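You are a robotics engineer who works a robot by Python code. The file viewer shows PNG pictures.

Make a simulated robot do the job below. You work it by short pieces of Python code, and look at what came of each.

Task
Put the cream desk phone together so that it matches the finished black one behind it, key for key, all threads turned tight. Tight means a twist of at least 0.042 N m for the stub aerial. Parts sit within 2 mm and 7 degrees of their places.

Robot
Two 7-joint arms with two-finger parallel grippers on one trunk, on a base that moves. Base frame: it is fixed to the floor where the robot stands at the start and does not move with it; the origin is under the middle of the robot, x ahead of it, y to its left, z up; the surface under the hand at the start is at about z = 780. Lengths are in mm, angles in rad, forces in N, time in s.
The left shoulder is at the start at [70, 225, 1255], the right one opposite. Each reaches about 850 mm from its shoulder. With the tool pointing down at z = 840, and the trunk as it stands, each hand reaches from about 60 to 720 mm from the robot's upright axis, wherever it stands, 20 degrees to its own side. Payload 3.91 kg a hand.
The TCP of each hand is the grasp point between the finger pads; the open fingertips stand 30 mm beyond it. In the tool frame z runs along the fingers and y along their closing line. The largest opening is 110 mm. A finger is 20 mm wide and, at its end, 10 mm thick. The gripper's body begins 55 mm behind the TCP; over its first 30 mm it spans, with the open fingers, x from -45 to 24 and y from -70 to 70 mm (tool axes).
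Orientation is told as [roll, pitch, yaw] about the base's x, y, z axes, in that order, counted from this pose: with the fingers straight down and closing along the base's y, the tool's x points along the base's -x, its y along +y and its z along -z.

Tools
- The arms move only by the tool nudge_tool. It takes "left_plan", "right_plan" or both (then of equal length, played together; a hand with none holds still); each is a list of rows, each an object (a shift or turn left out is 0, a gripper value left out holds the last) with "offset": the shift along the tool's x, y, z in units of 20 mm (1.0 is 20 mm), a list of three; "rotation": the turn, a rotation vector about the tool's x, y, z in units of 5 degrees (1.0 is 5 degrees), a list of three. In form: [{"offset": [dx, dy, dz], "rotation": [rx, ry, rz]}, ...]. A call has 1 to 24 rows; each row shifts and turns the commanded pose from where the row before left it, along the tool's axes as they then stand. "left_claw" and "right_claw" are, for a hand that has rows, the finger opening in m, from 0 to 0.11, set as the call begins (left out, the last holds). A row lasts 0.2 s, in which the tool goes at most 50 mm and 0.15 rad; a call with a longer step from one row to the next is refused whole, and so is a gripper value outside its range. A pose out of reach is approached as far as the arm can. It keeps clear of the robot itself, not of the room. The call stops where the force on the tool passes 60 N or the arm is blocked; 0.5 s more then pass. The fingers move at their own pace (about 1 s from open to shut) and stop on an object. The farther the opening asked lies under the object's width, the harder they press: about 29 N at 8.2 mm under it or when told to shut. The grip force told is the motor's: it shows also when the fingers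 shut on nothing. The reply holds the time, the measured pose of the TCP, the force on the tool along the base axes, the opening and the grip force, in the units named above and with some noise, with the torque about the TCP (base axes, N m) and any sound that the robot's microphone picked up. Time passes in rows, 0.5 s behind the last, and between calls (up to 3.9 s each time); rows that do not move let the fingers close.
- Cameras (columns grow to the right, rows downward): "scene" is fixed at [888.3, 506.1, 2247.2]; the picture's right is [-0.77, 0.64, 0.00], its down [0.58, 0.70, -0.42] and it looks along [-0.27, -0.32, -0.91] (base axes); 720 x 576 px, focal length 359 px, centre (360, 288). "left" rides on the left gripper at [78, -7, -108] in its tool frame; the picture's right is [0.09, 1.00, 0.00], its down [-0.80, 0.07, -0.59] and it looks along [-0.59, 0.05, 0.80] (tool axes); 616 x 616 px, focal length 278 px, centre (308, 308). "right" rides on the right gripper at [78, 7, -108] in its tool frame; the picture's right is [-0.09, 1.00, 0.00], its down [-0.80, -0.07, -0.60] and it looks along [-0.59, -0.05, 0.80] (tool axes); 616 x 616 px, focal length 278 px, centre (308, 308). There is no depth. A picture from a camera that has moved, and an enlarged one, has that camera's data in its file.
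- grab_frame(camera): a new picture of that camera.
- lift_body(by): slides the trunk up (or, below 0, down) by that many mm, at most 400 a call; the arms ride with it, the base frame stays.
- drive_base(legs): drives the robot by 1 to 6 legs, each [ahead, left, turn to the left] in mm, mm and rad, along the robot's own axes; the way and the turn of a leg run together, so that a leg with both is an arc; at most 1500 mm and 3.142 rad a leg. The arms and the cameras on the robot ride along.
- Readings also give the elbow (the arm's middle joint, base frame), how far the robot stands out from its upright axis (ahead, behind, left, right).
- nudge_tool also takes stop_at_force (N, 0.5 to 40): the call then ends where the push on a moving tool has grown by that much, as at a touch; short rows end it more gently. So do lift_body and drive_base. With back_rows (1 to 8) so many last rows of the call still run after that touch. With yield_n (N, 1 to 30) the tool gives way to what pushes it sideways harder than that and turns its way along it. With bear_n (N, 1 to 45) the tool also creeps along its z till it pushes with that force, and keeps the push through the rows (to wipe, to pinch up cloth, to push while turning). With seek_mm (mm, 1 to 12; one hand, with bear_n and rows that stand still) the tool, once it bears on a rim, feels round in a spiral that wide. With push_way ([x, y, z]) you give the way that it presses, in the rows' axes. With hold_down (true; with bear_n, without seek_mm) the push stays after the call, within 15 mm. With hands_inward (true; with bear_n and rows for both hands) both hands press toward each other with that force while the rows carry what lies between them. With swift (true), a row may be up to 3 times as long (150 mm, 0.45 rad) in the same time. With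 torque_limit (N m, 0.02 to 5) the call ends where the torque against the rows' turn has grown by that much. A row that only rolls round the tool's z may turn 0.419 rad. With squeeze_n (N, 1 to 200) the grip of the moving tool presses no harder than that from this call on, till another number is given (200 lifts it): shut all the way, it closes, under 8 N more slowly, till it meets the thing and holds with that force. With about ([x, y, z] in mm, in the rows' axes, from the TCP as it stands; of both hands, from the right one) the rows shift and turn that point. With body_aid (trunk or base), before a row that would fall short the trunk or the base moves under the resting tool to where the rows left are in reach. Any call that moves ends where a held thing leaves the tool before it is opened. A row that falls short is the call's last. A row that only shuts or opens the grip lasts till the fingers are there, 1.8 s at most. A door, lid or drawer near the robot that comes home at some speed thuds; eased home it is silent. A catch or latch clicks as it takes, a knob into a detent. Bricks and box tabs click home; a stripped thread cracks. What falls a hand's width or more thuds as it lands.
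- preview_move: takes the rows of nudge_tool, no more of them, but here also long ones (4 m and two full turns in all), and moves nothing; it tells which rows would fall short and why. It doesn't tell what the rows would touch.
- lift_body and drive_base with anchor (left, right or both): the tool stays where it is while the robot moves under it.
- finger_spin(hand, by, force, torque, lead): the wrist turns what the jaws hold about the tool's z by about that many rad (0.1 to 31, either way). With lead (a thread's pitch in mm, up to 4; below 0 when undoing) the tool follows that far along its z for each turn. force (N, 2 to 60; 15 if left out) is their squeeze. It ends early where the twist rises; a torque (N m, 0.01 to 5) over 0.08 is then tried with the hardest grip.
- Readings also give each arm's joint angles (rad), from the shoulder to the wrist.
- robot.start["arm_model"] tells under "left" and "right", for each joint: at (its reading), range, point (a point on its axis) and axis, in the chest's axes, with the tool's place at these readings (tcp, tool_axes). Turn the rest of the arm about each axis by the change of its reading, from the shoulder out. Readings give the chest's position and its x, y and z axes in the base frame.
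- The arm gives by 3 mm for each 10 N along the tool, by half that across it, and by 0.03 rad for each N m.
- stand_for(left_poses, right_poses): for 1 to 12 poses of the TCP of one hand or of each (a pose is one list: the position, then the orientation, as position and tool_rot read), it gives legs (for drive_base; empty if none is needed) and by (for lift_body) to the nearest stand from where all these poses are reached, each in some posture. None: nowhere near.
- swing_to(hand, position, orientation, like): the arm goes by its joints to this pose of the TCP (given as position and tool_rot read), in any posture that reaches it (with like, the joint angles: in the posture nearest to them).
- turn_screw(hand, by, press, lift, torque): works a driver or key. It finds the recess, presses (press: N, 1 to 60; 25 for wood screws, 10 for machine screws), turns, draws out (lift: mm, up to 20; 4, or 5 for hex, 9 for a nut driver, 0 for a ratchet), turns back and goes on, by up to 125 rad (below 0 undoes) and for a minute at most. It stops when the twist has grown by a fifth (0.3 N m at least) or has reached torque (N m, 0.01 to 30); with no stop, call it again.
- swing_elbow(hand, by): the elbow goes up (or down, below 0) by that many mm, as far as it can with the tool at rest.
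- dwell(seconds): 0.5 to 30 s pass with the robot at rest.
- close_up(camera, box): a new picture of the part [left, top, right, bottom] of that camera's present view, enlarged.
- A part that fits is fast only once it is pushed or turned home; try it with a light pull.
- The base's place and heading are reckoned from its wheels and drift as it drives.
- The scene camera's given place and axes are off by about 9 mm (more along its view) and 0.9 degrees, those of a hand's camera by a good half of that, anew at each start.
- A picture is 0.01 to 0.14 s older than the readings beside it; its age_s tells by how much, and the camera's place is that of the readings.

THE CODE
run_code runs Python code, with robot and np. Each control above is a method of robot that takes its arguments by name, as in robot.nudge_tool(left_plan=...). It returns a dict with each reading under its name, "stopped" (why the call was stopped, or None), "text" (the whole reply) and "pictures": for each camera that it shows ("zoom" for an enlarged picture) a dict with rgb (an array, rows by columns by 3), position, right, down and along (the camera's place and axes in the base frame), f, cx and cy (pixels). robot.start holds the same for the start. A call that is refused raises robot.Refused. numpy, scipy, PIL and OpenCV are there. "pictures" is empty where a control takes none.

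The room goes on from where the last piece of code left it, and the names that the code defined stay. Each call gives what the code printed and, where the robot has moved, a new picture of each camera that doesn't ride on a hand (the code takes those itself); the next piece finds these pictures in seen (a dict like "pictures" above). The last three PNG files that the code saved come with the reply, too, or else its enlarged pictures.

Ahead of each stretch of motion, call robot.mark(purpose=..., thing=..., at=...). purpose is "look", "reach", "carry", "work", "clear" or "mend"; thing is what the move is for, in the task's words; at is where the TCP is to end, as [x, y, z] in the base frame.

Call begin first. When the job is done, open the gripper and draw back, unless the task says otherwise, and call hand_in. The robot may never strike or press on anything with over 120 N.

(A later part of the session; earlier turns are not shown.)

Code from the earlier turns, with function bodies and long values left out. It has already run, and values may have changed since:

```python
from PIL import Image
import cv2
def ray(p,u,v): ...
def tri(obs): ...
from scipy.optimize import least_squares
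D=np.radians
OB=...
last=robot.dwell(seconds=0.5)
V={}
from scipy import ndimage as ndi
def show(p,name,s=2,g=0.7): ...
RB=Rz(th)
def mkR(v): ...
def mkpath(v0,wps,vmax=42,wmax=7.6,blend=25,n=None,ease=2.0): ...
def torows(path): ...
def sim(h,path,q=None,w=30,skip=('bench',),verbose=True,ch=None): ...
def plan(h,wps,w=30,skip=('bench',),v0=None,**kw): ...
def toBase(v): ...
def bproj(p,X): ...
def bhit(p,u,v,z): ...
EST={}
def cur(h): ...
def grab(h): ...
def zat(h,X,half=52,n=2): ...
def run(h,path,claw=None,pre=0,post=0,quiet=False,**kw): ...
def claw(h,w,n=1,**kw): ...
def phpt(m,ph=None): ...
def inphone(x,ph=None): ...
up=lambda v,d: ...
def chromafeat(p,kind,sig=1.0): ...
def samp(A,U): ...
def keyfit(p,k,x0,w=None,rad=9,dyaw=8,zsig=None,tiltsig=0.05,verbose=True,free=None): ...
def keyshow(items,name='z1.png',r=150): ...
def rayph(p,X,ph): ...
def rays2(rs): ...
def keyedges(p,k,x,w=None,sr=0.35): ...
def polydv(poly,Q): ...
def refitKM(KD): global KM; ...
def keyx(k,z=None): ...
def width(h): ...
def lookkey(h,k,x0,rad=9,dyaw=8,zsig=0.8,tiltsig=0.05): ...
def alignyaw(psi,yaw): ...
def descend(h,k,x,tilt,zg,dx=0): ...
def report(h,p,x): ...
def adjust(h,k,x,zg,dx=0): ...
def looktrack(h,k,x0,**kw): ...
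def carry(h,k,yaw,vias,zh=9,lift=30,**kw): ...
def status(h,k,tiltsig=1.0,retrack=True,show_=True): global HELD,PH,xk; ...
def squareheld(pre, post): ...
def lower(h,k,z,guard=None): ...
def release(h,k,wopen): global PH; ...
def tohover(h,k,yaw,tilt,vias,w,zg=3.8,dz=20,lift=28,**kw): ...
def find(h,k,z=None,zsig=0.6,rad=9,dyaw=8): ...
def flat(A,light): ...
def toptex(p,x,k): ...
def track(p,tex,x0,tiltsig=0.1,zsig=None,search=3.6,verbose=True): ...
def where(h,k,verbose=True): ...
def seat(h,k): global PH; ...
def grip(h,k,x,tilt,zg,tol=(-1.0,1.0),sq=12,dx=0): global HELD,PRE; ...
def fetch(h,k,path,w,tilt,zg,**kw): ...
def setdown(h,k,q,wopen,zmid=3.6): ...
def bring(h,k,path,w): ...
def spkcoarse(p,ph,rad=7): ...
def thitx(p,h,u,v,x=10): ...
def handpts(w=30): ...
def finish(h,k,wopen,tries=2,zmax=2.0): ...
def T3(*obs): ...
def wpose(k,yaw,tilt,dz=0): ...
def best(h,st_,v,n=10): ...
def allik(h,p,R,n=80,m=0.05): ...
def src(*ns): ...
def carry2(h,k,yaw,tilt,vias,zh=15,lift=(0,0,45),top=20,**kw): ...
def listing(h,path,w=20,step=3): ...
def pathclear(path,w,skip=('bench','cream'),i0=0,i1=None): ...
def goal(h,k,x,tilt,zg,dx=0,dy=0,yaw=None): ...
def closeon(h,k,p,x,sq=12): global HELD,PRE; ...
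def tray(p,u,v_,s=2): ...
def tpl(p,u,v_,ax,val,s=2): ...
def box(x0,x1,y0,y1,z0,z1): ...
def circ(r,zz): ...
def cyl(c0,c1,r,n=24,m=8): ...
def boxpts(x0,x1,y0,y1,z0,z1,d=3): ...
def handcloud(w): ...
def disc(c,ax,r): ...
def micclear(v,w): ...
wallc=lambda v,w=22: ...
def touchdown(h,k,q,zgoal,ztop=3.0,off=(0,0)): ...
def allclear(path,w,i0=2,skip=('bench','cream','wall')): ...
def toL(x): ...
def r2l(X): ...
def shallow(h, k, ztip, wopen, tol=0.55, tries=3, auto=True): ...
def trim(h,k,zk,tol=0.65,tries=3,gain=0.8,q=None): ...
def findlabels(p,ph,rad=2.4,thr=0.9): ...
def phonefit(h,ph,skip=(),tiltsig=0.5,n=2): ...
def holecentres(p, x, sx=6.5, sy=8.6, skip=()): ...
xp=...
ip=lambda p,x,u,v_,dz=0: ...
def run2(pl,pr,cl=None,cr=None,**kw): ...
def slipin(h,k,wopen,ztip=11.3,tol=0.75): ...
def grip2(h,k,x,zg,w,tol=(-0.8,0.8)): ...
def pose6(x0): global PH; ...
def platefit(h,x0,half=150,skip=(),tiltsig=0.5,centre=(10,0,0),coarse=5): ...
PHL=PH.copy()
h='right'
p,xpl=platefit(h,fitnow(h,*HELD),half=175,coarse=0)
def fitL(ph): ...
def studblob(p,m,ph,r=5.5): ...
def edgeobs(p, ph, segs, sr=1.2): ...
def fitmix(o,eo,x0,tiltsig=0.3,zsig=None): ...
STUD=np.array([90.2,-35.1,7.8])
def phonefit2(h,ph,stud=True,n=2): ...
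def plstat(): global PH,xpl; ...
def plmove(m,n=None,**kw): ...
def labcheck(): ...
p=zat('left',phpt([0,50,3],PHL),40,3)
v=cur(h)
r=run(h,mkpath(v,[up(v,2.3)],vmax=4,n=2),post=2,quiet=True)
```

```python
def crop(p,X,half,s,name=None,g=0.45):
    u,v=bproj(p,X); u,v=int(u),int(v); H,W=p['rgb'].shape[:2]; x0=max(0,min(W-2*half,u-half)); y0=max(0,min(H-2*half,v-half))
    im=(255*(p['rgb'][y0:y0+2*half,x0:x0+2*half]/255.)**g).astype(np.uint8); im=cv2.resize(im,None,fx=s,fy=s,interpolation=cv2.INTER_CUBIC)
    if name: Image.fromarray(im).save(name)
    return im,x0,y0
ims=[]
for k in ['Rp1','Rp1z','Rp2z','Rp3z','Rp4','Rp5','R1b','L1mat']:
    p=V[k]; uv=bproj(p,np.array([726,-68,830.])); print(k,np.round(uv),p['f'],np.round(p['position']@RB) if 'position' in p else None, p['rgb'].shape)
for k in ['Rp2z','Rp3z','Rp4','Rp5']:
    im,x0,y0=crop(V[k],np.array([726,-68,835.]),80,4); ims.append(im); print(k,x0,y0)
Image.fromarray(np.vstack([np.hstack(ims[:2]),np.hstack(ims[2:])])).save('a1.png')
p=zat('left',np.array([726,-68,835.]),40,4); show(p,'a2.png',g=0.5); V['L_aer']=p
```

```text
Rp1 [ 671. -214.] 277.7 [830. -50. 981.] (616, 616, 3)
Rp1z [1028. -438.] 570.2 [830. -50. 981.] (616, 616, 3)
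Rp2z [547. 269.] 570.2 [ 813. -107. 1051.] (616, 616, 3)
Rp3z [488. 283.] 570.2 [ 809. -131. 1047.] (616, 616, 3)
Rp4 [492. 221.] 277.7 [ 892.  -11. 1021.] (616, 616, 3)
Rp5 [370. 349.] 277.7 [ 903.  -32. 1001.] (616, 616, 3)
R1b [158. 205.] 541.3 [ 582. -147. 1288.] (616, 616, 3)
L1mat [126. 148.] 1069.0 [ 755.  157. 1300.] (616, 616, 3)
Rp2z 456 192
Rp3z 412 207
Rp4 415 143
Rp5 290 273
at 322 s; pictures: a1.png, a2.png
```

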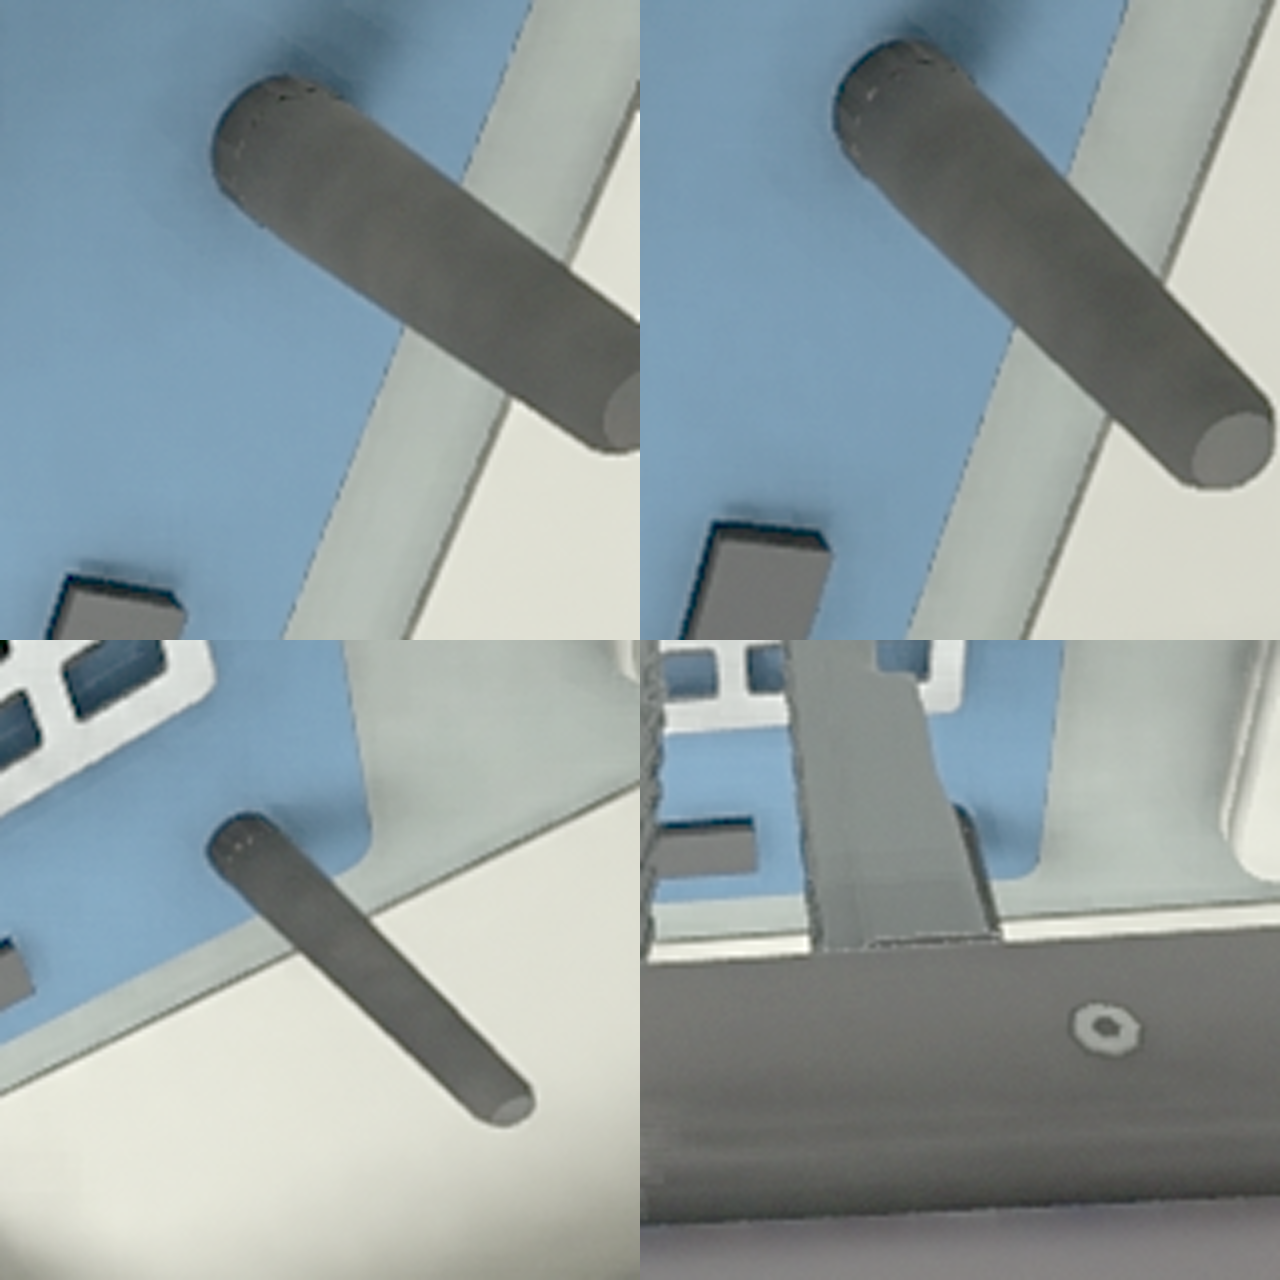

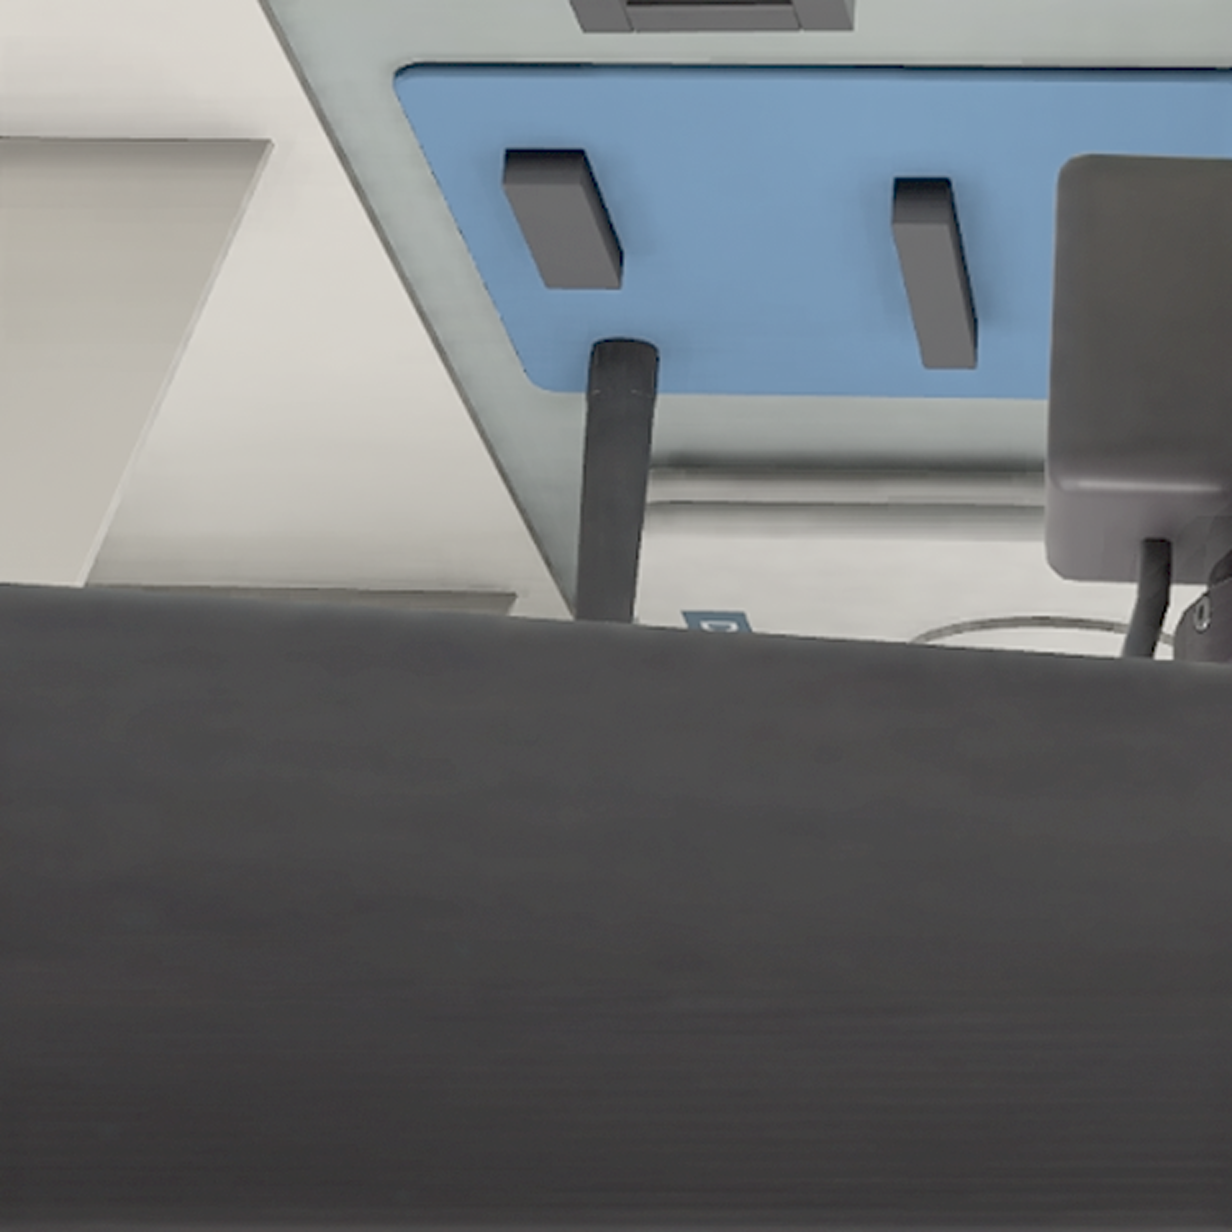

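```python
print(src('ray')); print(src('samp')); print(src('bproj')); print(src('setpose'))
top=tri([(V['Rp3z'],412+(1233-640)/4-.375,207+449/4-.375),(V['Rp4'],415+512/4-.375,143+(1110-640)/4-.375),(V['Rp2z'],456+644/4-.375,192+408/4-.375)]); print(top)
def campos(p): return ray(p,300,300)[0]
def rodedges(p,P0,ax,hs,rmax=11):
    # silhouette edges of a dark rod, axis P0+h*ax: returns (h, centre offset, radius) along the sideways direction n
    G=ndi.gaussian_filter(p['rgb'].astype(float).sum(2),0.6); o=campos(p); out=[]
    n=np.cross(ax,P0-o); n/=np.linalg.norm(n); t=np.arange(-rmax,rmax,0.05)
    for hh in hs:
        uv=bproj(p,P0+hh*ax+t[:,None]*n)
        if uv.min()<1 or uv.max()>614: continue
        g=samp(G,uv); d=np.gradient(g); m=len(t)//2
        i=np.argmin(d[:m-30]); j=m+30+np.argmax(d[m+30:]); out.append((hh,(t[i]+t[j])/2,(t[j]-t[i])/2,min(-d[i],d[j])))
    return np.array(out),n
for k in ['Rp2z','Rp3z','Rp4','L_aer']:
    e,n=rodedges(V[k],np.array([top[0][0],top[0][1],781.8]),np.array([0,0,1.]),np.arange(4,100,8.)); print(k,n.round(2)); print(e[:,:3].T.round(1))
```

```text
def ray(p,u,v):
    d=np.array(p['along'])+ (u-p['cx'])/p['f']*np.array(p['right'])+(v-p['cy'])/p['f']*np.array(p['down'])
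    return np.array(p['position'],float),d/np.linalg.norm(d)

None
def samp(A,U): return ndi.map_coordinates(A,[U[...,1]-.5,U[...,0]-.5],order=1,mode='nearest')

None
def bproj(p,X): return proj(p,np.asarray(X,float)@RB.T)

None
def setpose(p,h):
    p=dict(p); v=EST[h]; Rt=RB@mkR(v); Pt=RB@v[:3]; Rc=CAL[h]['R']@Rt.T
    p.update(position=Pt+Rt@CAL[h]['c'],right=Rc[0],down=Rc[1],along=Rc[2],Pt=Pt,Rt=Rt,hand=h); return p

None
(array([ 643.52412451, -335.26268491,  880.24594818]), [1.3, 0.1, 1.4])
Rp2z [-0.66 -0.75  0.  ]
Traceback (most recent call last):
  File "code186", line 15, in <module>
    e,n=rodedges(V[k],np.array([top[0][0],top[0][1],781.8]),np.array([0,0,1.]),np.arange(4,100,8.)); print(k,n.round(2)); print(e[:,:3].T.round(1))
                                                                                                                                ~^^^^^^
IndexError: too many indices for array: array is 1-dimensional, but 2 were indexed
at 322 s; pictures: none, as the robot has not moved
```

```python
def campos(p): return np.array(p['position'],float)@RB
AT=top[0]@RB; print(AT)
for k in ['Rp2z','Rp3z','Rp4','L_aer']:
    e,n=rodedges(V[k],np.array([AT[0],AT[1],781.8]),np.array([0,0,1.]),np.arange(4,100,8.),rmax=13); print(k,n.round(2)); print(e[:,:3].T.round(1))
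for k in ['Rp2z','Rp3z','Rp4']:
    print(k)
```

```text
[721.81704495 -74.19245468 880.24594818]
Rp2z [-0.34 -0.94  0.  ]
[[ 4.  12.  20.  28.  36.  44.  52.  60.  68. ]
 [-0.2 -1.1 -1.  -1.  -1.  -1.  -0.9 -1.  -1. ]
 [ 7.6  6.3  6.5  6.3  6.   5.8  5.5  5.3  4.9]]
Rp3z [-0.55 -0.84  0.  ]
[[ 4.  12.  20.  28.  36.  44.  52.  60.  68.  76.  84.  92. ]
 [ 1.   1.2  0.9  1.   1.   1.   1.   1.   1.   1.   1.1  1. ]
 [ 6.8  6.9  6.4  6.2  6.1  5.7  5.5  5.3  5.   4.8  4.5  4.3]]
Rp4 [ 0.35 -0.94  0.  ]
[[ 4.  12.  20.  28.  36.  44.  52.  60.  68.  76.  84.  92. ]
 [-0.2 -0.  -0.2  0.  -0.  -0.1 -0.1  0.1  0.   0.   0.   0. ]
 [ 6.7  6.4  6.2  6.   5.9  5.7  5.4  5.1  5.   4.7  4.4  4.3]]
L_aer [ 0.98 -0.18  0.  ]
[[ 4.  12.  20.  28.  36.  44.  52.  60.  68.  76.  84.  92. ]
 [ 2.3  2.2  2.1  2.2  2.2 -0.7  1.7  1.2 -1.9 -0.2 -2.4 -1.4]
 [ 6.7  6.4  6.3  6.2  6.   8.7  5.9 11.2  6.8  8.3  6.4  5.3]]
Rp2z
Rp3z
Rp4
at 322 s; pictures: none, as the robot has not moved
```

```python
AER=np.array([722.5,-74.0,781.8]); OB['aerial']=(716,729,-80.5,-67.5,881); OB.pop('plate',None)
GZ=14.
def gpose(G,yaw,tilt,gz=None):
    v=np.r_[0,0,0,yaw,tilt,0.]; v[:3]=np.array(G,float)-mkR(v)@np.array([0,0,GZ if gz is None else gz]); return v
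PH=np.array([860.8,276.1,810,-3.89,-0.12,0.3]); SB=phpt([STUD[0],STUD[1],2.0]); print(SB,STUD)
for tl in(-40,-45,-50,-55,-60):
    print(tl,[(y,wallc(gpose(SB+[0,0,47],180+y,tl),19)) for y in(0,30,45,50,55,60,65)])
q0=np.array(last[h+'_joint angles'])
for tl in(-45,-55):
    v0=cur(h); wp=[up(v0,60),gpose(SB+[0,0,47],180,tl),gpose(SB+[0,0,47],240,tl)]
    o=sim(h,mkpath(v0,wp),verbose=False); q=o[-1][4]
    pth=np.array([gpose(SB+[0,0,47],y,tl) for y in range(240,119,-20)]); o=sim(h,pth,q=q,w=19,verbose=False)
    for v,oo in zip(pth,o): print(v.round(0),oo[0],oo[1],oo[2],round(oo[3]),oo[4].round(2),oo[5].round(0))
print([ (j['range']) for j in robot.start['arm_model']['right']['joints']] if 'joints' in robot.start['arm_model']['right'] else robot.start['arm_model']['right'].keys())
```

```text
[948.40629637 234.95189667 812.00510057] [ 90.2 -35.1   7.8]
-40 [(0, np.float64(21.1)), (30, np.float64(13.4)), (45, np.float64(12.1)), (50, np.float64(12.0)), (55, np.float64(10.0)), (60, np.float64(5.5)), (65, np.float64(1.2))]
-45 [(0, np.float64(20.7)), (30, np.float64(13.0)), (45, np.float64(11.7)), (50, np.float64(11.7)), (55, np.float64(11.9)), (60, np.float64(8.3)), (65, np.float64(3.6))]
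-50 [(0, np.float64(20.4)), (30, np.float64(12.8)), (45, np.float64(11.5)), (50, np.float64(11.5)), (55, np.float64(11.7)), (60, np.float64(11.1)), (65, np.float64(5.9))]
-55 [(0, np.float64(20.3)), (30, np.float64(12.6)), (45, np.float64(11.4)), (50, np.float64(11.4)), (55, np.float64(11.7)), (60, np.float64(12.1)), (65, np.float64(8.1))]
-60 [(0, np.float64(20.2)), (30, np.float64(12.6)), (45, np.float64(11.4)), (50, np.float64(11.4)), (55, np.float64(11.6)), (60, np.float64(12.1)), (65, np.float64(10.2))]
[943. 226. 869. 240. -45.   0.] True (35.7, 'wall', 5) (6.3, 'wall', 39) 185 [ 1.52  0.56 -2.56  1.75  0.23 -0.42 -1.42] [ 890.  -98. 1295.]
[941. 229. 869. 220. -45.   0.] True (38.2, 'wall', 5) (14.4, 'wall', 79) 162 [ 1.42  0.55 -2.4   1.8   0.07 -0.78 -1.17] [ 887.  -93. 1272.]
[939. 232. 869. 200. -45.   0.] True (50.8, 'wall', 5) (16.8, 'wall', 79) 163 [ 1.22  0.53 -2.09  1.76 -0.29 -1.08 -0.87] [ 875.  -90. 1224.]
[939. 235. 869. 180. -45.   0.] True (88.5, 'wall', 5) (21.4, 'wall', 65) 144 [ 0.89  0.46 -1.63  1.63 -0.63 -1.37 -0.67] [ 837.  -80. 1150.]
[939. 238. 869. 160. -45.   0.] True (85.5, 'wall', 16) (16.8, 'wall', 65) 98 [ 0.66  0.3  -1.28  1.45 -0.71 -1.64 -0.61] [ 792.  -48. 1098.]
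[941. 241. 869. 140. -45.   0.] True (67.4, 'card11', 5) (14.4, 'wall', 65) 61 [ 0.59  0.13 -1.1   1.25 -0.61 -1.82 -0.57] [ 766.   -6. 1081.]
[943. 244. 869. 120. -45.   0.] True (48.2, 'wall', 14) (6.3, 'wall', 3) 43 [ 0.6  -0.02 -0.96  1.03 -0.46 -1.93 -0.51] [ 756.   37. 1085.]
[943. 225. 867. 240. -55.   0.] True (44.2, 'wall', 5) (11.8, 'wall', 39) 170 [ 1.39  0.61 -2.56  1.7   0.53 -0.41 -1.62] [ 881. -114. 1263.]
[940. 228. 867. 220. -55.   0.] True (49.7, 'wall', 5) (14.0, 'wall', 79) 136 [ 1.27  0.58 -2.43  1.75  0.52 -0.81 -1.53] [ 876. -105. 1235.]
[938. 231. 867. 200. -55.   0.] True (61.2, 'wall', 5) (16.3, 'wall', 79) 127 [ 1.12  0.51 -2.23  1.72  0.45 -1.18 -1.41] [ 864.  -89. 1199.]
[937. 235. 867. 180. -55.   0.] True (83.1, 'wall', 5) (20.8, 'wall', 65) 134 [ 0.95  0.42 -1.99  1.61  0.37 -1.47 -1.32] [ 842.  -67. 1156.]
[938. 239. 867. 160. -55.   0.] True (108.4, 'cream', 13) (16.3, 'wall', 65) 109 [ 0.82  0.28 -1.78  1.42  0.38 -1.71 -1.28] [ 816.  -32. 1122.]
[940. 242. 867. 140. -55.   0.] True (100.2, 'card11', 5) (14.0, 'wall', 65) 76 [ 0.75  0.11 -1.62  1.17  0.41 -1.87 -1.24] [ 791.   12. 1105.]
[943. 245. 867. 120. -55.   0.] True (63.5, 'wall', 14) (11.8, 'wall', 3) 53 [ 0.73 -0.08 -1.45  0.84  0.45 -1.97 -1.18] [ 768.   64. 1105.]
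dict_keys(['at', 'range', 'point', 'axis', 'slides', 'tcp', 'tool_axes'])
at 322 s; pictures: none, as the robot has not moved
```

```python
print(robot.start['arm_model']['right']['range'])
TL=-55.; GH=47.
v0=cur(h)
for yw,tl in[(90,-55),(70,-55),(50,-55),(100,-55),(280,-55),(300,-55)]:
    G=AER+[0,0,GH]; g=gpose(G,yw,tl); d=mkR(g)[:,2].copy(); d[2]=0; d/=np.linalg.norm(d)
    pre=g.copy(); pre[:3]+=-45*d+[0,0,20]
    wp=[up(v0,50),np.r_[840,120,930,(176+yw)/2,tl/2,0],pre,g]
    pth=mkpath(v0,wp); print(yw,tl); o=sim(h,pth,skip=('bench','cream','aerial','wall'))
    wp2=[up(g,60),np.r_[860,120,930,(yw+235)/2,tl,0],gpose(SB+[0,0,GH+25],235,tl)]
    o2=sim(h,mkpath(g,wp2),q=o[-1][4],skip=('bench','cream','aerial','wall'))
```

```text
[[-1.15192, 2.96706], [-0.40143, 2.56563], [-2.56563, 2.56563], [0.03491, 2.51327], [-1.46608, 1.46608], [-2.00713, 2.00713], [-3.00197, 3.00197]]
90 -55
right: rows 18, ikfail [18], arm (28.4, 'card11', 15)@18, hand (0.5, 'finA1', 38)@18, self 71, end q [ 1.23  0.08 -2.56  1.72 -1.46 -0.    2.15] elbow [ 860.   38. 1210.]
right: rows 23, ikfail [0, 1, 4, 5, 6, 7, 8, 9, 10, 11, 12, 13, 14, 15, 16], arm (11.5, 'card11', 14)@4, hand (0.5, 'finA1', 38)@0, self 26, end q [ 1.45  0.63 -2.56  1.8   0.5  -0.53 -1.58] elbow [ 883. -118. 1279.]
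70 -55
right: rows 21, ikfail [], arm (30.0, 'wall', 16)@0, hand (29.9, 'finA0', 36)@21, self 118, end q [ 1.28  0.23 -2.51  1.65 -1.39  0.18  2.16] elbow [ 876.   -3. 1226.]
right: rows 26, ikfail [8, 9, 10, 11, 12, 13, 14, 15, 16, 17, 18, 20], arm (31.4, 'wall', 5)@20, hand (29.9, 'finA0', 36)@0, self 44, end q [ 1.45  0.63 -2.56  1.8   0.5  -0.53 -1.58] elbow [ 883. -118. 1279.]
50 -55
right: rows 23, ikfail [], arm (30.0, 'wall', 16)@0, hand (34.6, 'cradle', 59)@0, self 140, end q [ 1.27  0.42 -2.42  1.57 -1.37  0.3   2.17] elbow [ 880.  -58. 1230.]
right: rows 28, ikfail [10, 11, 12, 13, 14, 15, 16, 17, 18, 19, 20], arm (33.7, 'wall', 5)@4, hand (41.2, 'durra', 64)@0, self 56, end q [ 1.45  0.63 -2.56  1.8   0.5  -0.53 -1.58] elbow [ 883. -118. 1279.]
100 -55
right: rows 17, ikfail [14, 15, 16, 17], arm (7.6, 'card10', 14)@15, hand (-4.2, 'finA2', 38)@16, self 36, end q [ 1.24  0.07 -2.56  1.79 -1.46 -0.11  2.11] elbow [ 860.   40. 1211.]
right: rows 22, ikfail [0, 1, 2, 3, 4, 5, 6, 7, 8, 9, 10, 11, 12, 13, 14, 15, 16], arm (-12.2, 'card11', 14)@4, hand (-0.9, 'finA1', 38)@0, self 10, end q [ 1.45  0.63 -2.56  1.8   0.5  -0.53 -1.58] elbow [ 883. -118. 1279.]
280 -55
right: rows 20, ikfail [], arm (30.0, 'wall', 16)@0, hand (28.7, 'finB1', 2)@18, self 82, end q [ 1.12  1.49 -2.56  1.76  0.16  0.7  -2.78] elbow [ 722. -317. 1296.]
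right: rows 13, ikfail [], arm (36.1, 'card11', 15)@0, hand (36.4, 'durra', 42)@0, self 144, end q [ 1.21  0.8  -2.22  1.81  0.37 -0.47 -1.79] elbow [ 855. -169. 1238.]
300 -55
right: rows 23, ikfail [19, 20, 21, 22, 23], arm (30.0, 'wall', 16)@0, hand (34.6, 'cradle', 59)@0, self 101, end q [-1.15  1.77 -0.17  1.84 -0.13  0.74 -3.  ] elbow [ 753. -301. 1332.]
right: rows 14, ikfail [0, 1, 2, 6, 7, 8, 9, 10, 11, 12, 13, 14], arm (50.4, 'wall', 5)@13, hand (36.4, 'durra', 42)@0, self 158, end q [-1.15  2.56  0.24  2.08  0.35 -0.45 -1.26] elbow [ 875. -114. 1412.]
at 322 s; pictures: none, as the robot has not moved
```

```python
EST[h][2]-=1.0
v0=cur(h); YP=275
hov=gpose(AER+[0,0,135],YP,TL)
wp=[up(v0,45)+[-4,0,0,0,0,0],np.r_[815,90,935,225,-25,0],hov]
pth=plan(h,wp,w=110,skip=('bench','cream','wall'),wmax=8.0); print(allclear(pth,110))
listing(h,pth,w=110,step=2)
g=gpose(AER+[0,0,GH],YP,TL)
rows=torows(np.array([pth[0],pth[3],pth[6],pth[9],pth[12],pth[-1],g,up(g,60),gpose(SB+[0,0,GH+25],238,TL),gpose(SB+[0,0,GH],238,TL),gpose(SB+[0,0,GH],210,TL),gpose(SB+[0,0,GH],180,TL),gpose(SB+[0,0,GH],150,TL),gpose(SB+[0,0,GH],122,TL)]))
print(robot.preview_move(right_plan=rows)['text'])
```

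```text
right: rows 18, ikfail [], arm (21.9, 'card11', 13)@15, hand (18.9, 'cradle', 65)@0, self 63, end q [ 1.13  1.92 -2.25  2.05 -0.31  0.67 -2.94] elbow [ 614. -344. 1353.]
  preview: every row is in reach
('obj', (23.1, 'cradle'), 'wall', np.float64(15.4), 'mic', None)
0 [875. 275. 842. 176.  -0.   0.] (30.0, 'wall', 16) (2.3, 'cream', 64) 140 [ 1.21  0.2  -1.8   1.3  -1.18 -0.27 -0.06] [ 869.   10. 1215.]
2 [872. 274. 872. 176.  -0.   0.] (33.2, 'wall', 16) (6.0, 'wall', 50) 146 [ 1.25  0.23 -1.77  1.39 -1.24 -0.26 -0.01] [ 875.    4. 1228.]
4 [858. 234. 898. 187.  -6.   0.] (40.1, 'wall', 5) (32.0, 'wall', 50) 164 [ 1.31  0.38 -1.8   1.69 -1.26 -0.38 -0.05] [ 885.  -38. 1247.]
6 [842. 180. 912. 201. -13.   0.] (40.9, 'wall', 5) (68.6, 'wall', 50) 149 [ 1.35  0.58 -1.89  2.   -1.18 -0.57 -0.23] [ 885.  -99. 1263.]
8 [826. 126. 926. 216. -20.   0.] (68.5, 'wall', 5) (87.6, 'blockB', 64) 92 [ 1.39  0.89 -2.02  2.26 -0.91 -0.75 -0.69] [ 857. -187. 1281.]
10 [806.  74. 934. 230. -28.   0.] (62.8, 'card11', 13) (73.4, 'card11', 2) 63 [ 1.38  1.36 -2.25  2.42 -0.32 -0.71 -1.62] [ 766. -292. 1299.]
12 [781.  26. 931. 243. -36.   0.] (36.2, 'card11', 13) (48.9, 'card11', 2) 87 [ 1.3   1.73 -2.37  2.41 -0.06 -0.32 -2.3 ] [ 665. -338. 1322.]
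14 [756. -23. 928. 257. -44.   0.] (23.0, 'card11', 13) (36.8, 'card11', 2) 118 [ 1.23  1.93 -2.34  2.3  -0.15  0.15 -2.62] [ 609. -345. 1344.]
16 [733. -68. 926. 270. -52.   0.] (24.2, 'card11', 13) (27.5, 'card11', 5) 154 [ 1.16  1.95 -2.28  2.13 -0.26  0.54 -2.85] [ 606. -345. 1353.]
18 [723. -85. 925. 275. -55.   0.] (28.3, 'card11', 13) (25.4, 'card11', 5) 172 [ 1.13  1.92 -2.25  2.05 -0.31  0.67 -2.94] [ 614. -344. 1353.]
every row is in reach
at 322 s; pictures: scene
```

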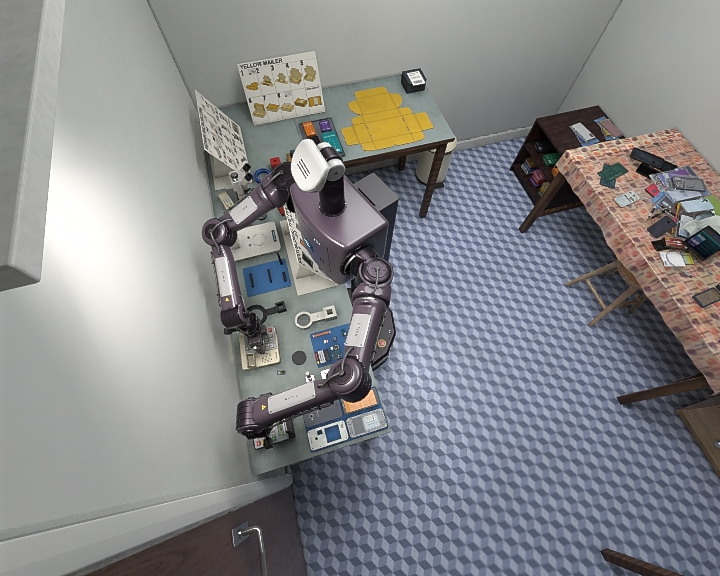

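```python
hov=gpose(AER+[0,0,128],YP+2,TL)
wp=[up(v0,45)+[-4,0,0,0,0,0],np.r_[840,110,925,222,-22,0],np.r_[785,-55,925,266,-50,0],hov]
pth=plan(h,wp,w=110,skip=('bench','cream','wall'),wmax=8.0); print(allclear(pth,110))
o=sim(h,pth,w=110,skip=('bench','cream','wall'),verbose=False); print([oo[1][0] for oo in o])
if min(oo[1][0] for oo in o)>24:
    robot.mark(purpose='clear',thing='face plate',at=[float(x) for x in toBase(up(v0,45))[:3]])
    r=claw(h,110); print(r.get('heard'))
    robot.mark(purpose='reach',thing='stub aerial',at=[float(x) for x in toBase(g)[:3]])
    r=run(h,pth,stop_at_force=None) if False else run(h,pth)
    p=grab(h); show(p,'a1.png'); p=zat(h,AER+[0,0,60],70,3); V['A1']=p; show(p,'a2.png',g=0.5)
    p=zat('left',phpt([20,20,3],PHL),52,3); show(p,'l1.png')
```

```text
right: rows 18, ikfail [], arm (30.0, 'wall', 16)@0, hand (18.9, 'cradle', 65)@0, self 86, end q [ 1.16  1.89 -2.28  2.02 -0.33  0.68 -2.96] elbow [ 622. -344. 1347.]
  preview: every row is in reach
('obj', (24.9, 'cradle'), 'wall', np.float64(15.9), 'mic', None)
[30.0, 30.7, 33.9, 43.4, 39.6, 38.6, 41.6, 50.8, 70.4, 94.3, 79.7, 69.2, 62.7, 60.1, 61.1, 63.6, 50.1, 38.0, 34.1]
  [right] t=323.2 stop=None est=[875.  275.  842.5 176.1  -0.1   0.1] dev=[ 0.5 -0.6  0.4 -0.   0.1  0.4] w=109.8 grip=0.1 F=[0.51, 0.67, -0.45] q=[ 1.21  0.21 -1.8   1.31 -1.19 -0.27 -0.05] elbow=[ 866.    4. 1215.] {"right joints allow a turn about the tool's z of": [3.316, -3.316]}
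None
  [right] t=327.7 stop=None est=[723.3 -86.5 918.  276.7 -55.   -0.3] dev=[-1.  -1.8  0.4 -0.4 -0.  -0.5] w=109.8 grip=0.0 F=[-0.3, 0.7, -0.1] q=[ 0.88  1.86 -2.07  2.05 -0.21  0.68 -2.9 ] elbow=[ 640. -346. 1358.] {"right joints allow a turn about the tool's z of": [6.283, -0.175]}
at 328 s; pictures: scene, a1.png, a2.png, l1.png
```

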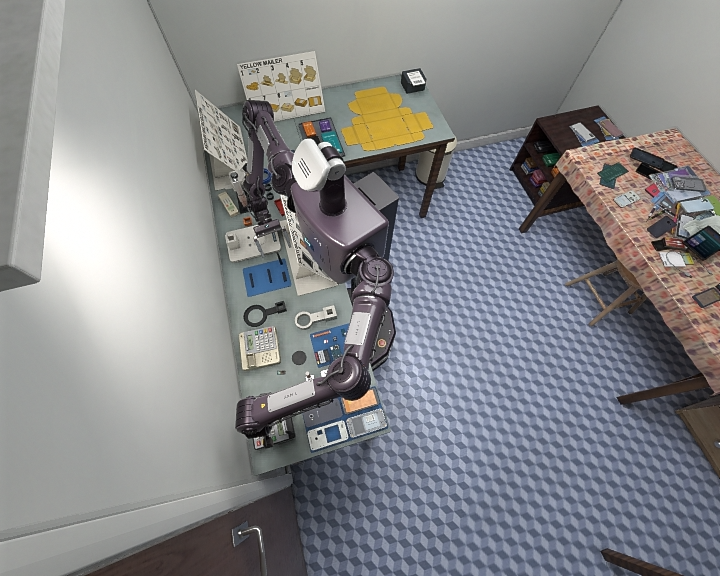

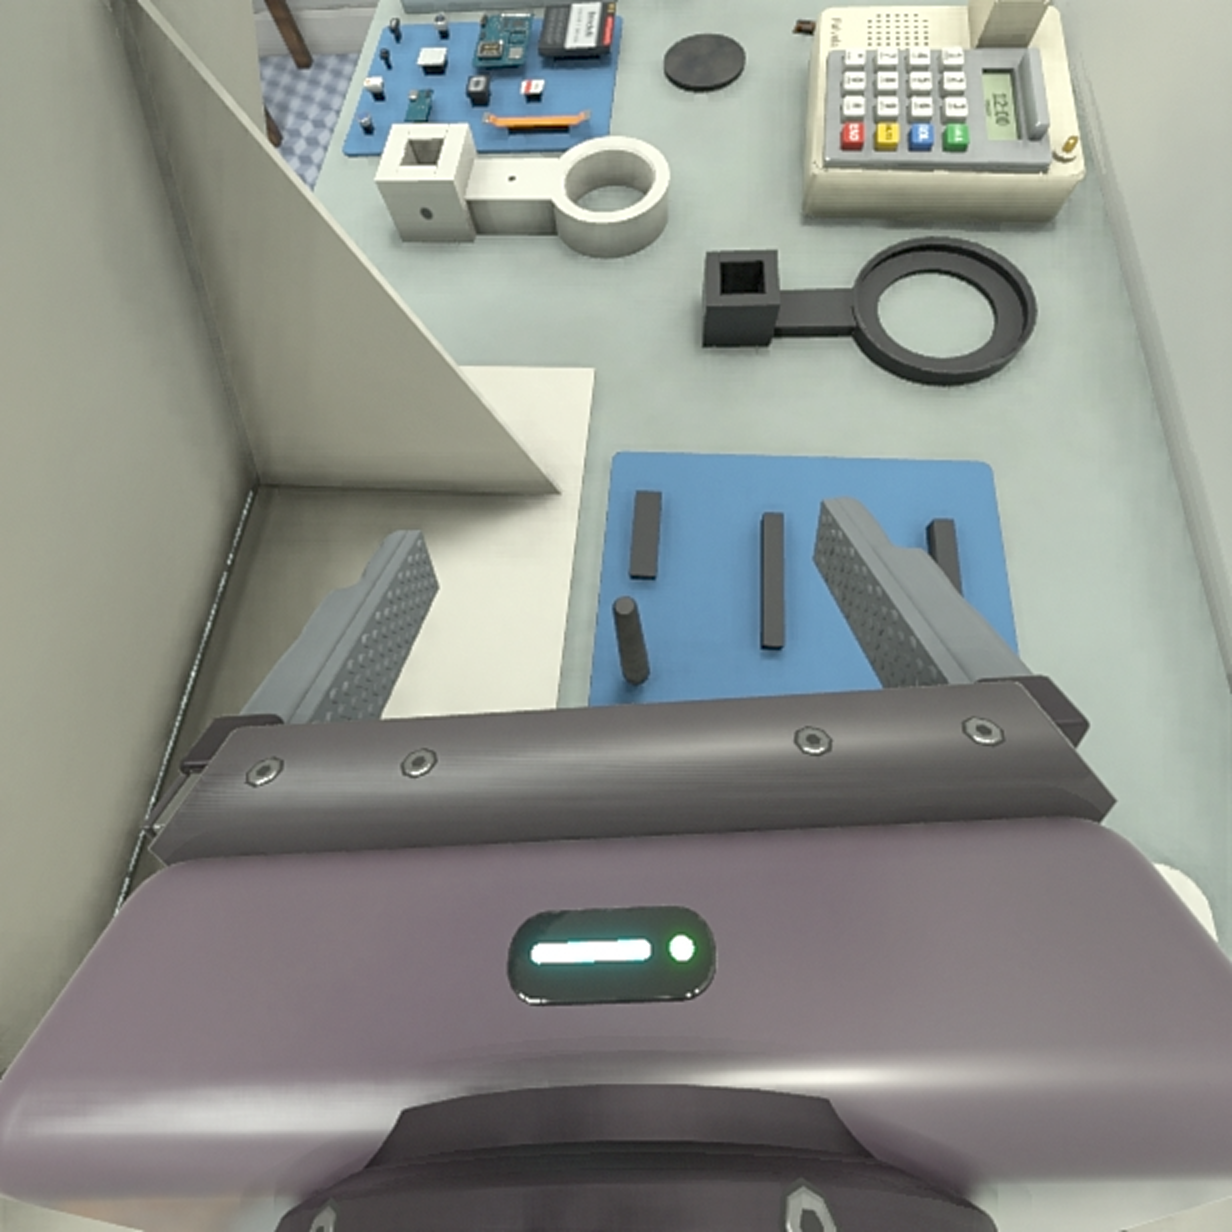

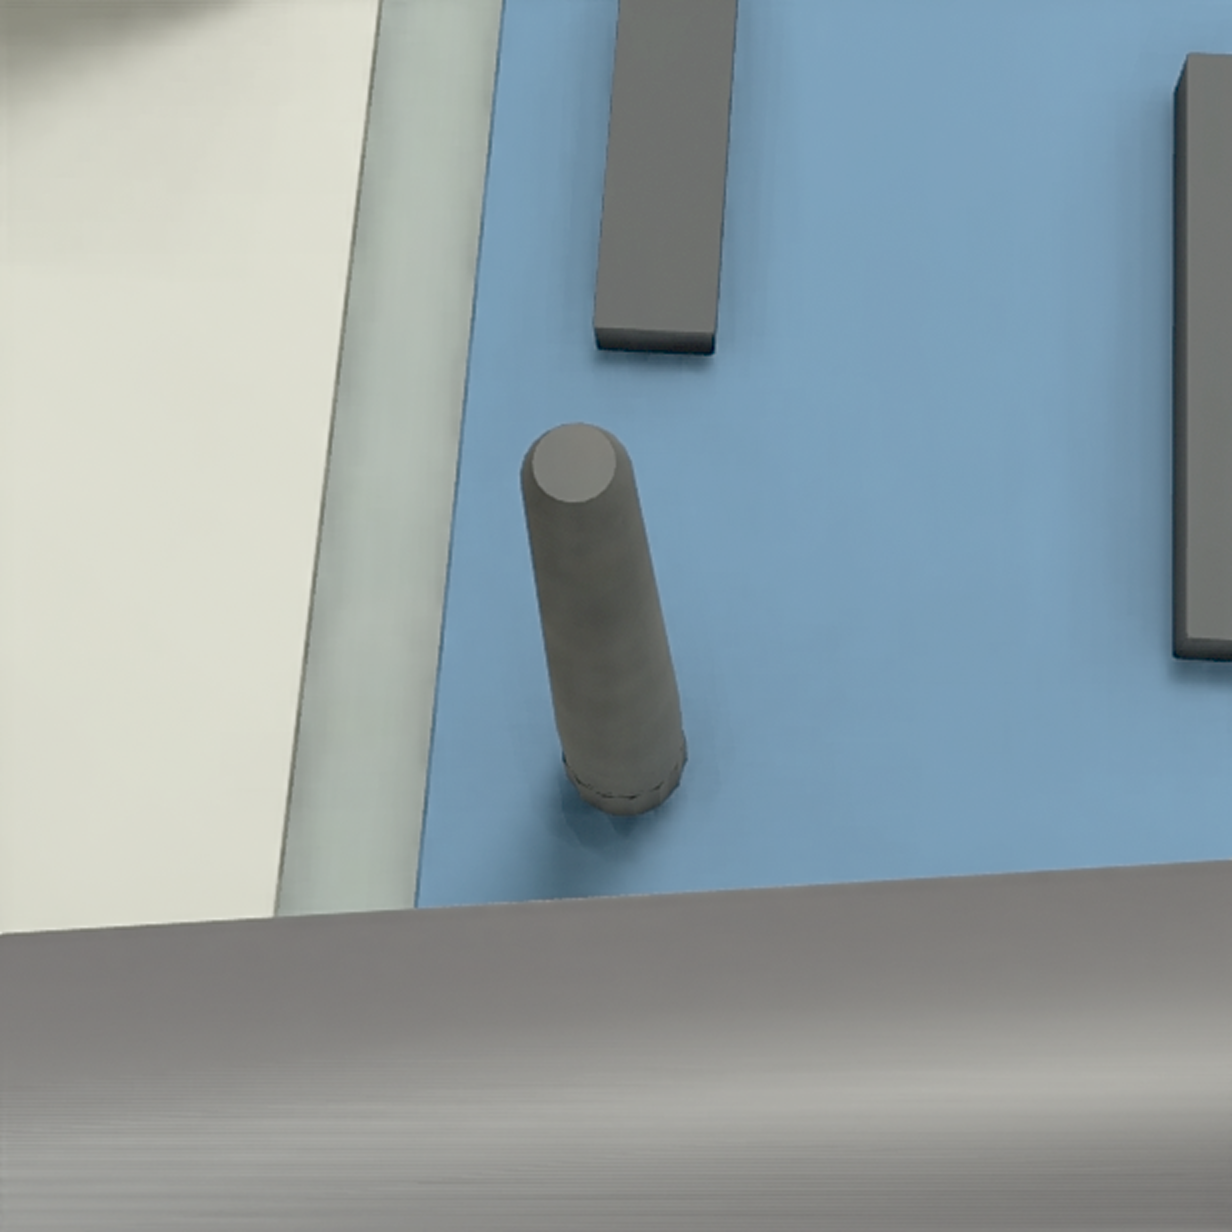

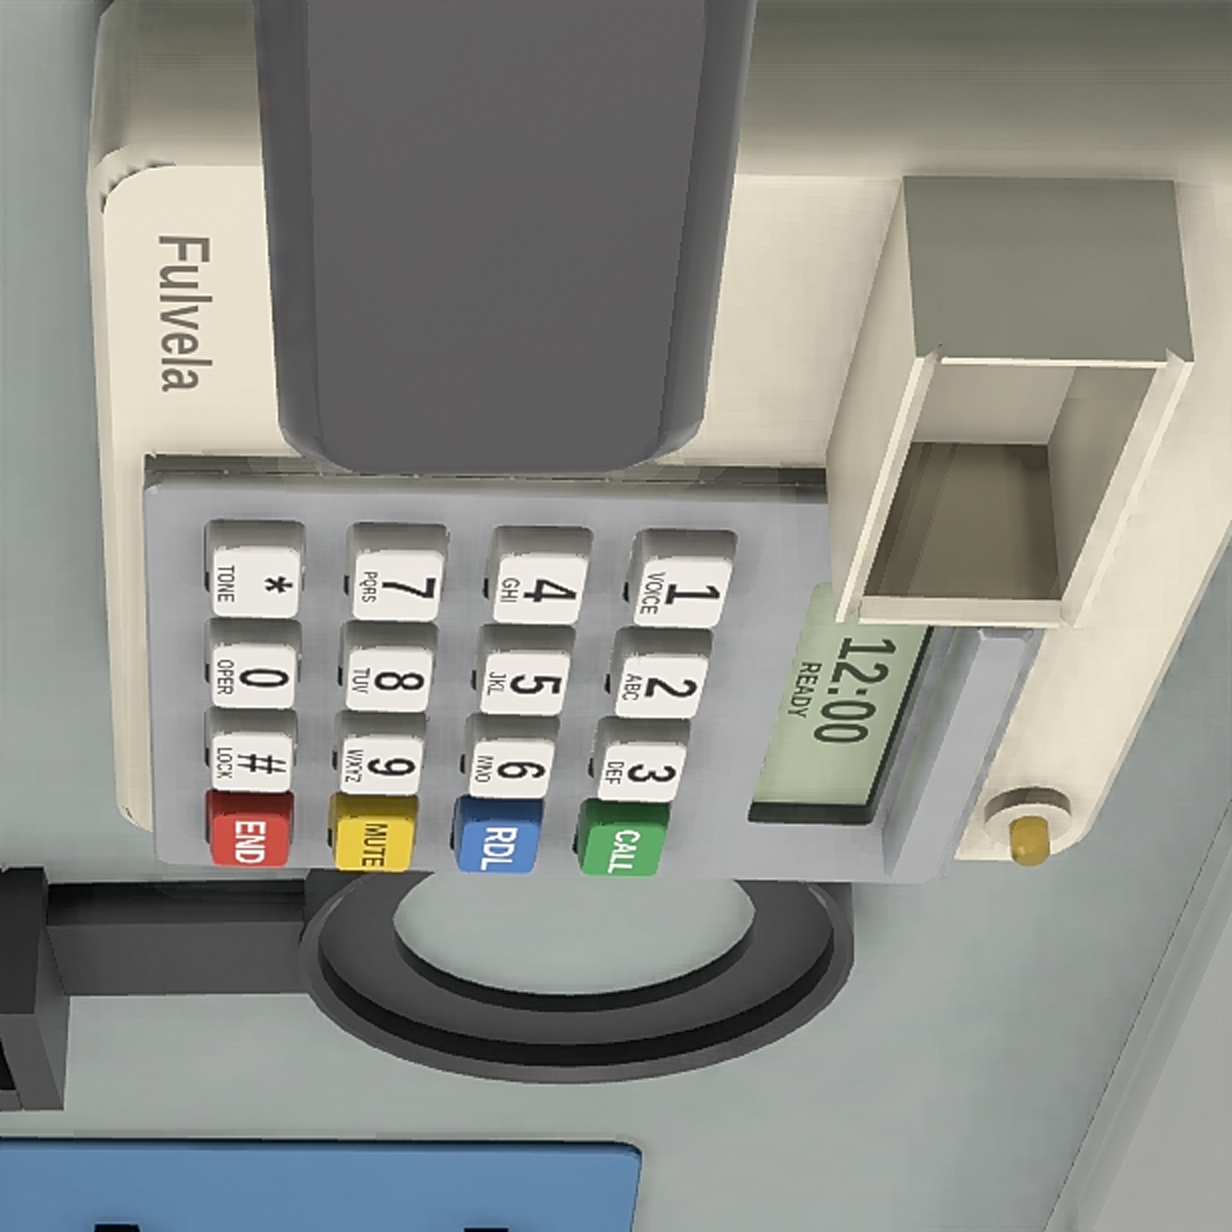

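```python
AH=98.5; ART=3.05
def arad(hh): return np.interp(hh,[0,12,95.5],[6.5,6.5,4.12])
def axof(x): a=np.array([np.tan(D(x[3])),np.tan(D(x[4])),1.]); return a/np.linalg.norm(a)
def aerpts(p,x,sides,foot=True,topd=True):
    P0=x[:3]; ax=axof(x); o=campos(p); e1=(o-P0)-ax*((o-P0)@ax); dist=np.linalg.norm(e1); e1/=dist; e2=np.cross(ax,e1); P=[];N=[];K=[]
    if topd:
        for t in np.arange(0,360,15): n=np.cos(D(t))*e1+np.sin(D(t))*e2; P.append(P0+AH*ax+ART*n); N.append(n); K.append('t')
    for hh in sides:
        r=arad(hh); dr=(arad(hh+.5)-arad(hh-.5)); H=(o-P0)@ax-hh; c=np.clip((r+dr*H)/dist,-1,1)
        for s in(-1,1): n=c*e1+s*np.sqrt(1-c*c)*e2; P.append(P0+hh*ax+r*n); N.append(n); K.append('s')
    if foot:
        for t in np.arange(-55,56,10): n=np.cos(D(t))*e1+np.sin(D(t))*e2; P.append(P0+6.5*n); N.append(n); K.append('f')
    return np.array(P),np.array(N),np.array(K)
def aerfit(p,x0,sides=range(20,93,6),foot=True,sig=(99,99,0.05,0.3,0.3),wins=(2.5,1.0,0.6),name=None,use=None):
    G=ndi.gaussian_filter(p['rgb'].astype(float).sum(2)**0.6,1.0); x=np.array(x0,float); x0=x.copy()
    for win in wins:
        P,N,K=aerpts(p,x,sides,foot); t=np.arange(-win,win+.001,0.04); U=[];W=[]
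        for Pi,Ni,k in zip(P,N,K):
            tt=t if k!='t' else t[np.abs(t)<=min(win,0.7)]
            g=np.gradient(samp(G,bproj(p,Pi+tt[:,None]*Ni))); s=np.abs(g) if k=='t' else g; i=s.argmax(); U.append(bproj(p,Pi+tt[i]*Ni)); W.append(0<i<len(tt)-1 and not(k=='t' and win>1.5))
        U=np.array(U); W=np.array(W)
        if use is not None: W&=use(P,N,K)
        nn=bproj(p,P+0.1*N)-bproj(p,P); sc=np.linalg.norm(nn,axis=1); nn/=sc[:,None]; sc*=10
        def res(y): Q,_,_=aerpts(p,y,sides,foot); return np.r_[(((bproj(p,Q)-U)*nn).sum(1)/sc/0.08)[W],(y-x0)/np.array(sig)]
        s=least_squares(res,x,loss='soft_l1'); x=s.x
    rr=np.zeros(len(W)); rr[W]=s.fun[:W.sum()]*0.08
    print('  aerial',x.round(2),{k:(int((W&(K==k)).sum()),round(float(np.median(rr[W&(K==k)])),2),round(float(rr[W&(K==k)].std()),2)) for k in 'tsf' if (W&(K==k)).any()})
    if name:
        im=cv2.resize((255*(p['rgb']/255.)**0.5).astype(np.uint8),None,fx=2,fy=2,interpolation=cv2.INTER_CUBIC); Q,_,_=aerpts(p,x,sides,foot)
        for u,q_,w_ in zip(U,bproj(p,Q),W): cv2.circle(im,tuple((2*q_).round().astype(int).tolist()),2,(255,0,0) if w_ else (0,0,255),-1)
        Image.fromarray(im).save(name)
    return x
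p=V['A1']; t0=bhit(p,574/2,462/2,781.8+AH); print(t0)
xa=aerfit(p,np.r_[t0[:2],781.8,0,0],name='a2.png'); xa2=aerfit(p,xa,sig=(99,99,20,0.3,0.3))
```

```text
[720.84473815 -73.06037163 880.3       ]
  aerial [720.72 -73.52 781.82   0.08   0.28] {'t': (23, -0.02, 0.15), 's': (26, -0.13, 0.07), 'f': (11, -0.01, 0.11)}
  aerial [720.95 -74.24 785.82   0.13  -0.09] {'t': (23, 0.04, 0.18), 's': (26, -0.01, 0.06), 'f': (12, 0.01, 0.15)}
at 328 s; pictures: a2.png
```

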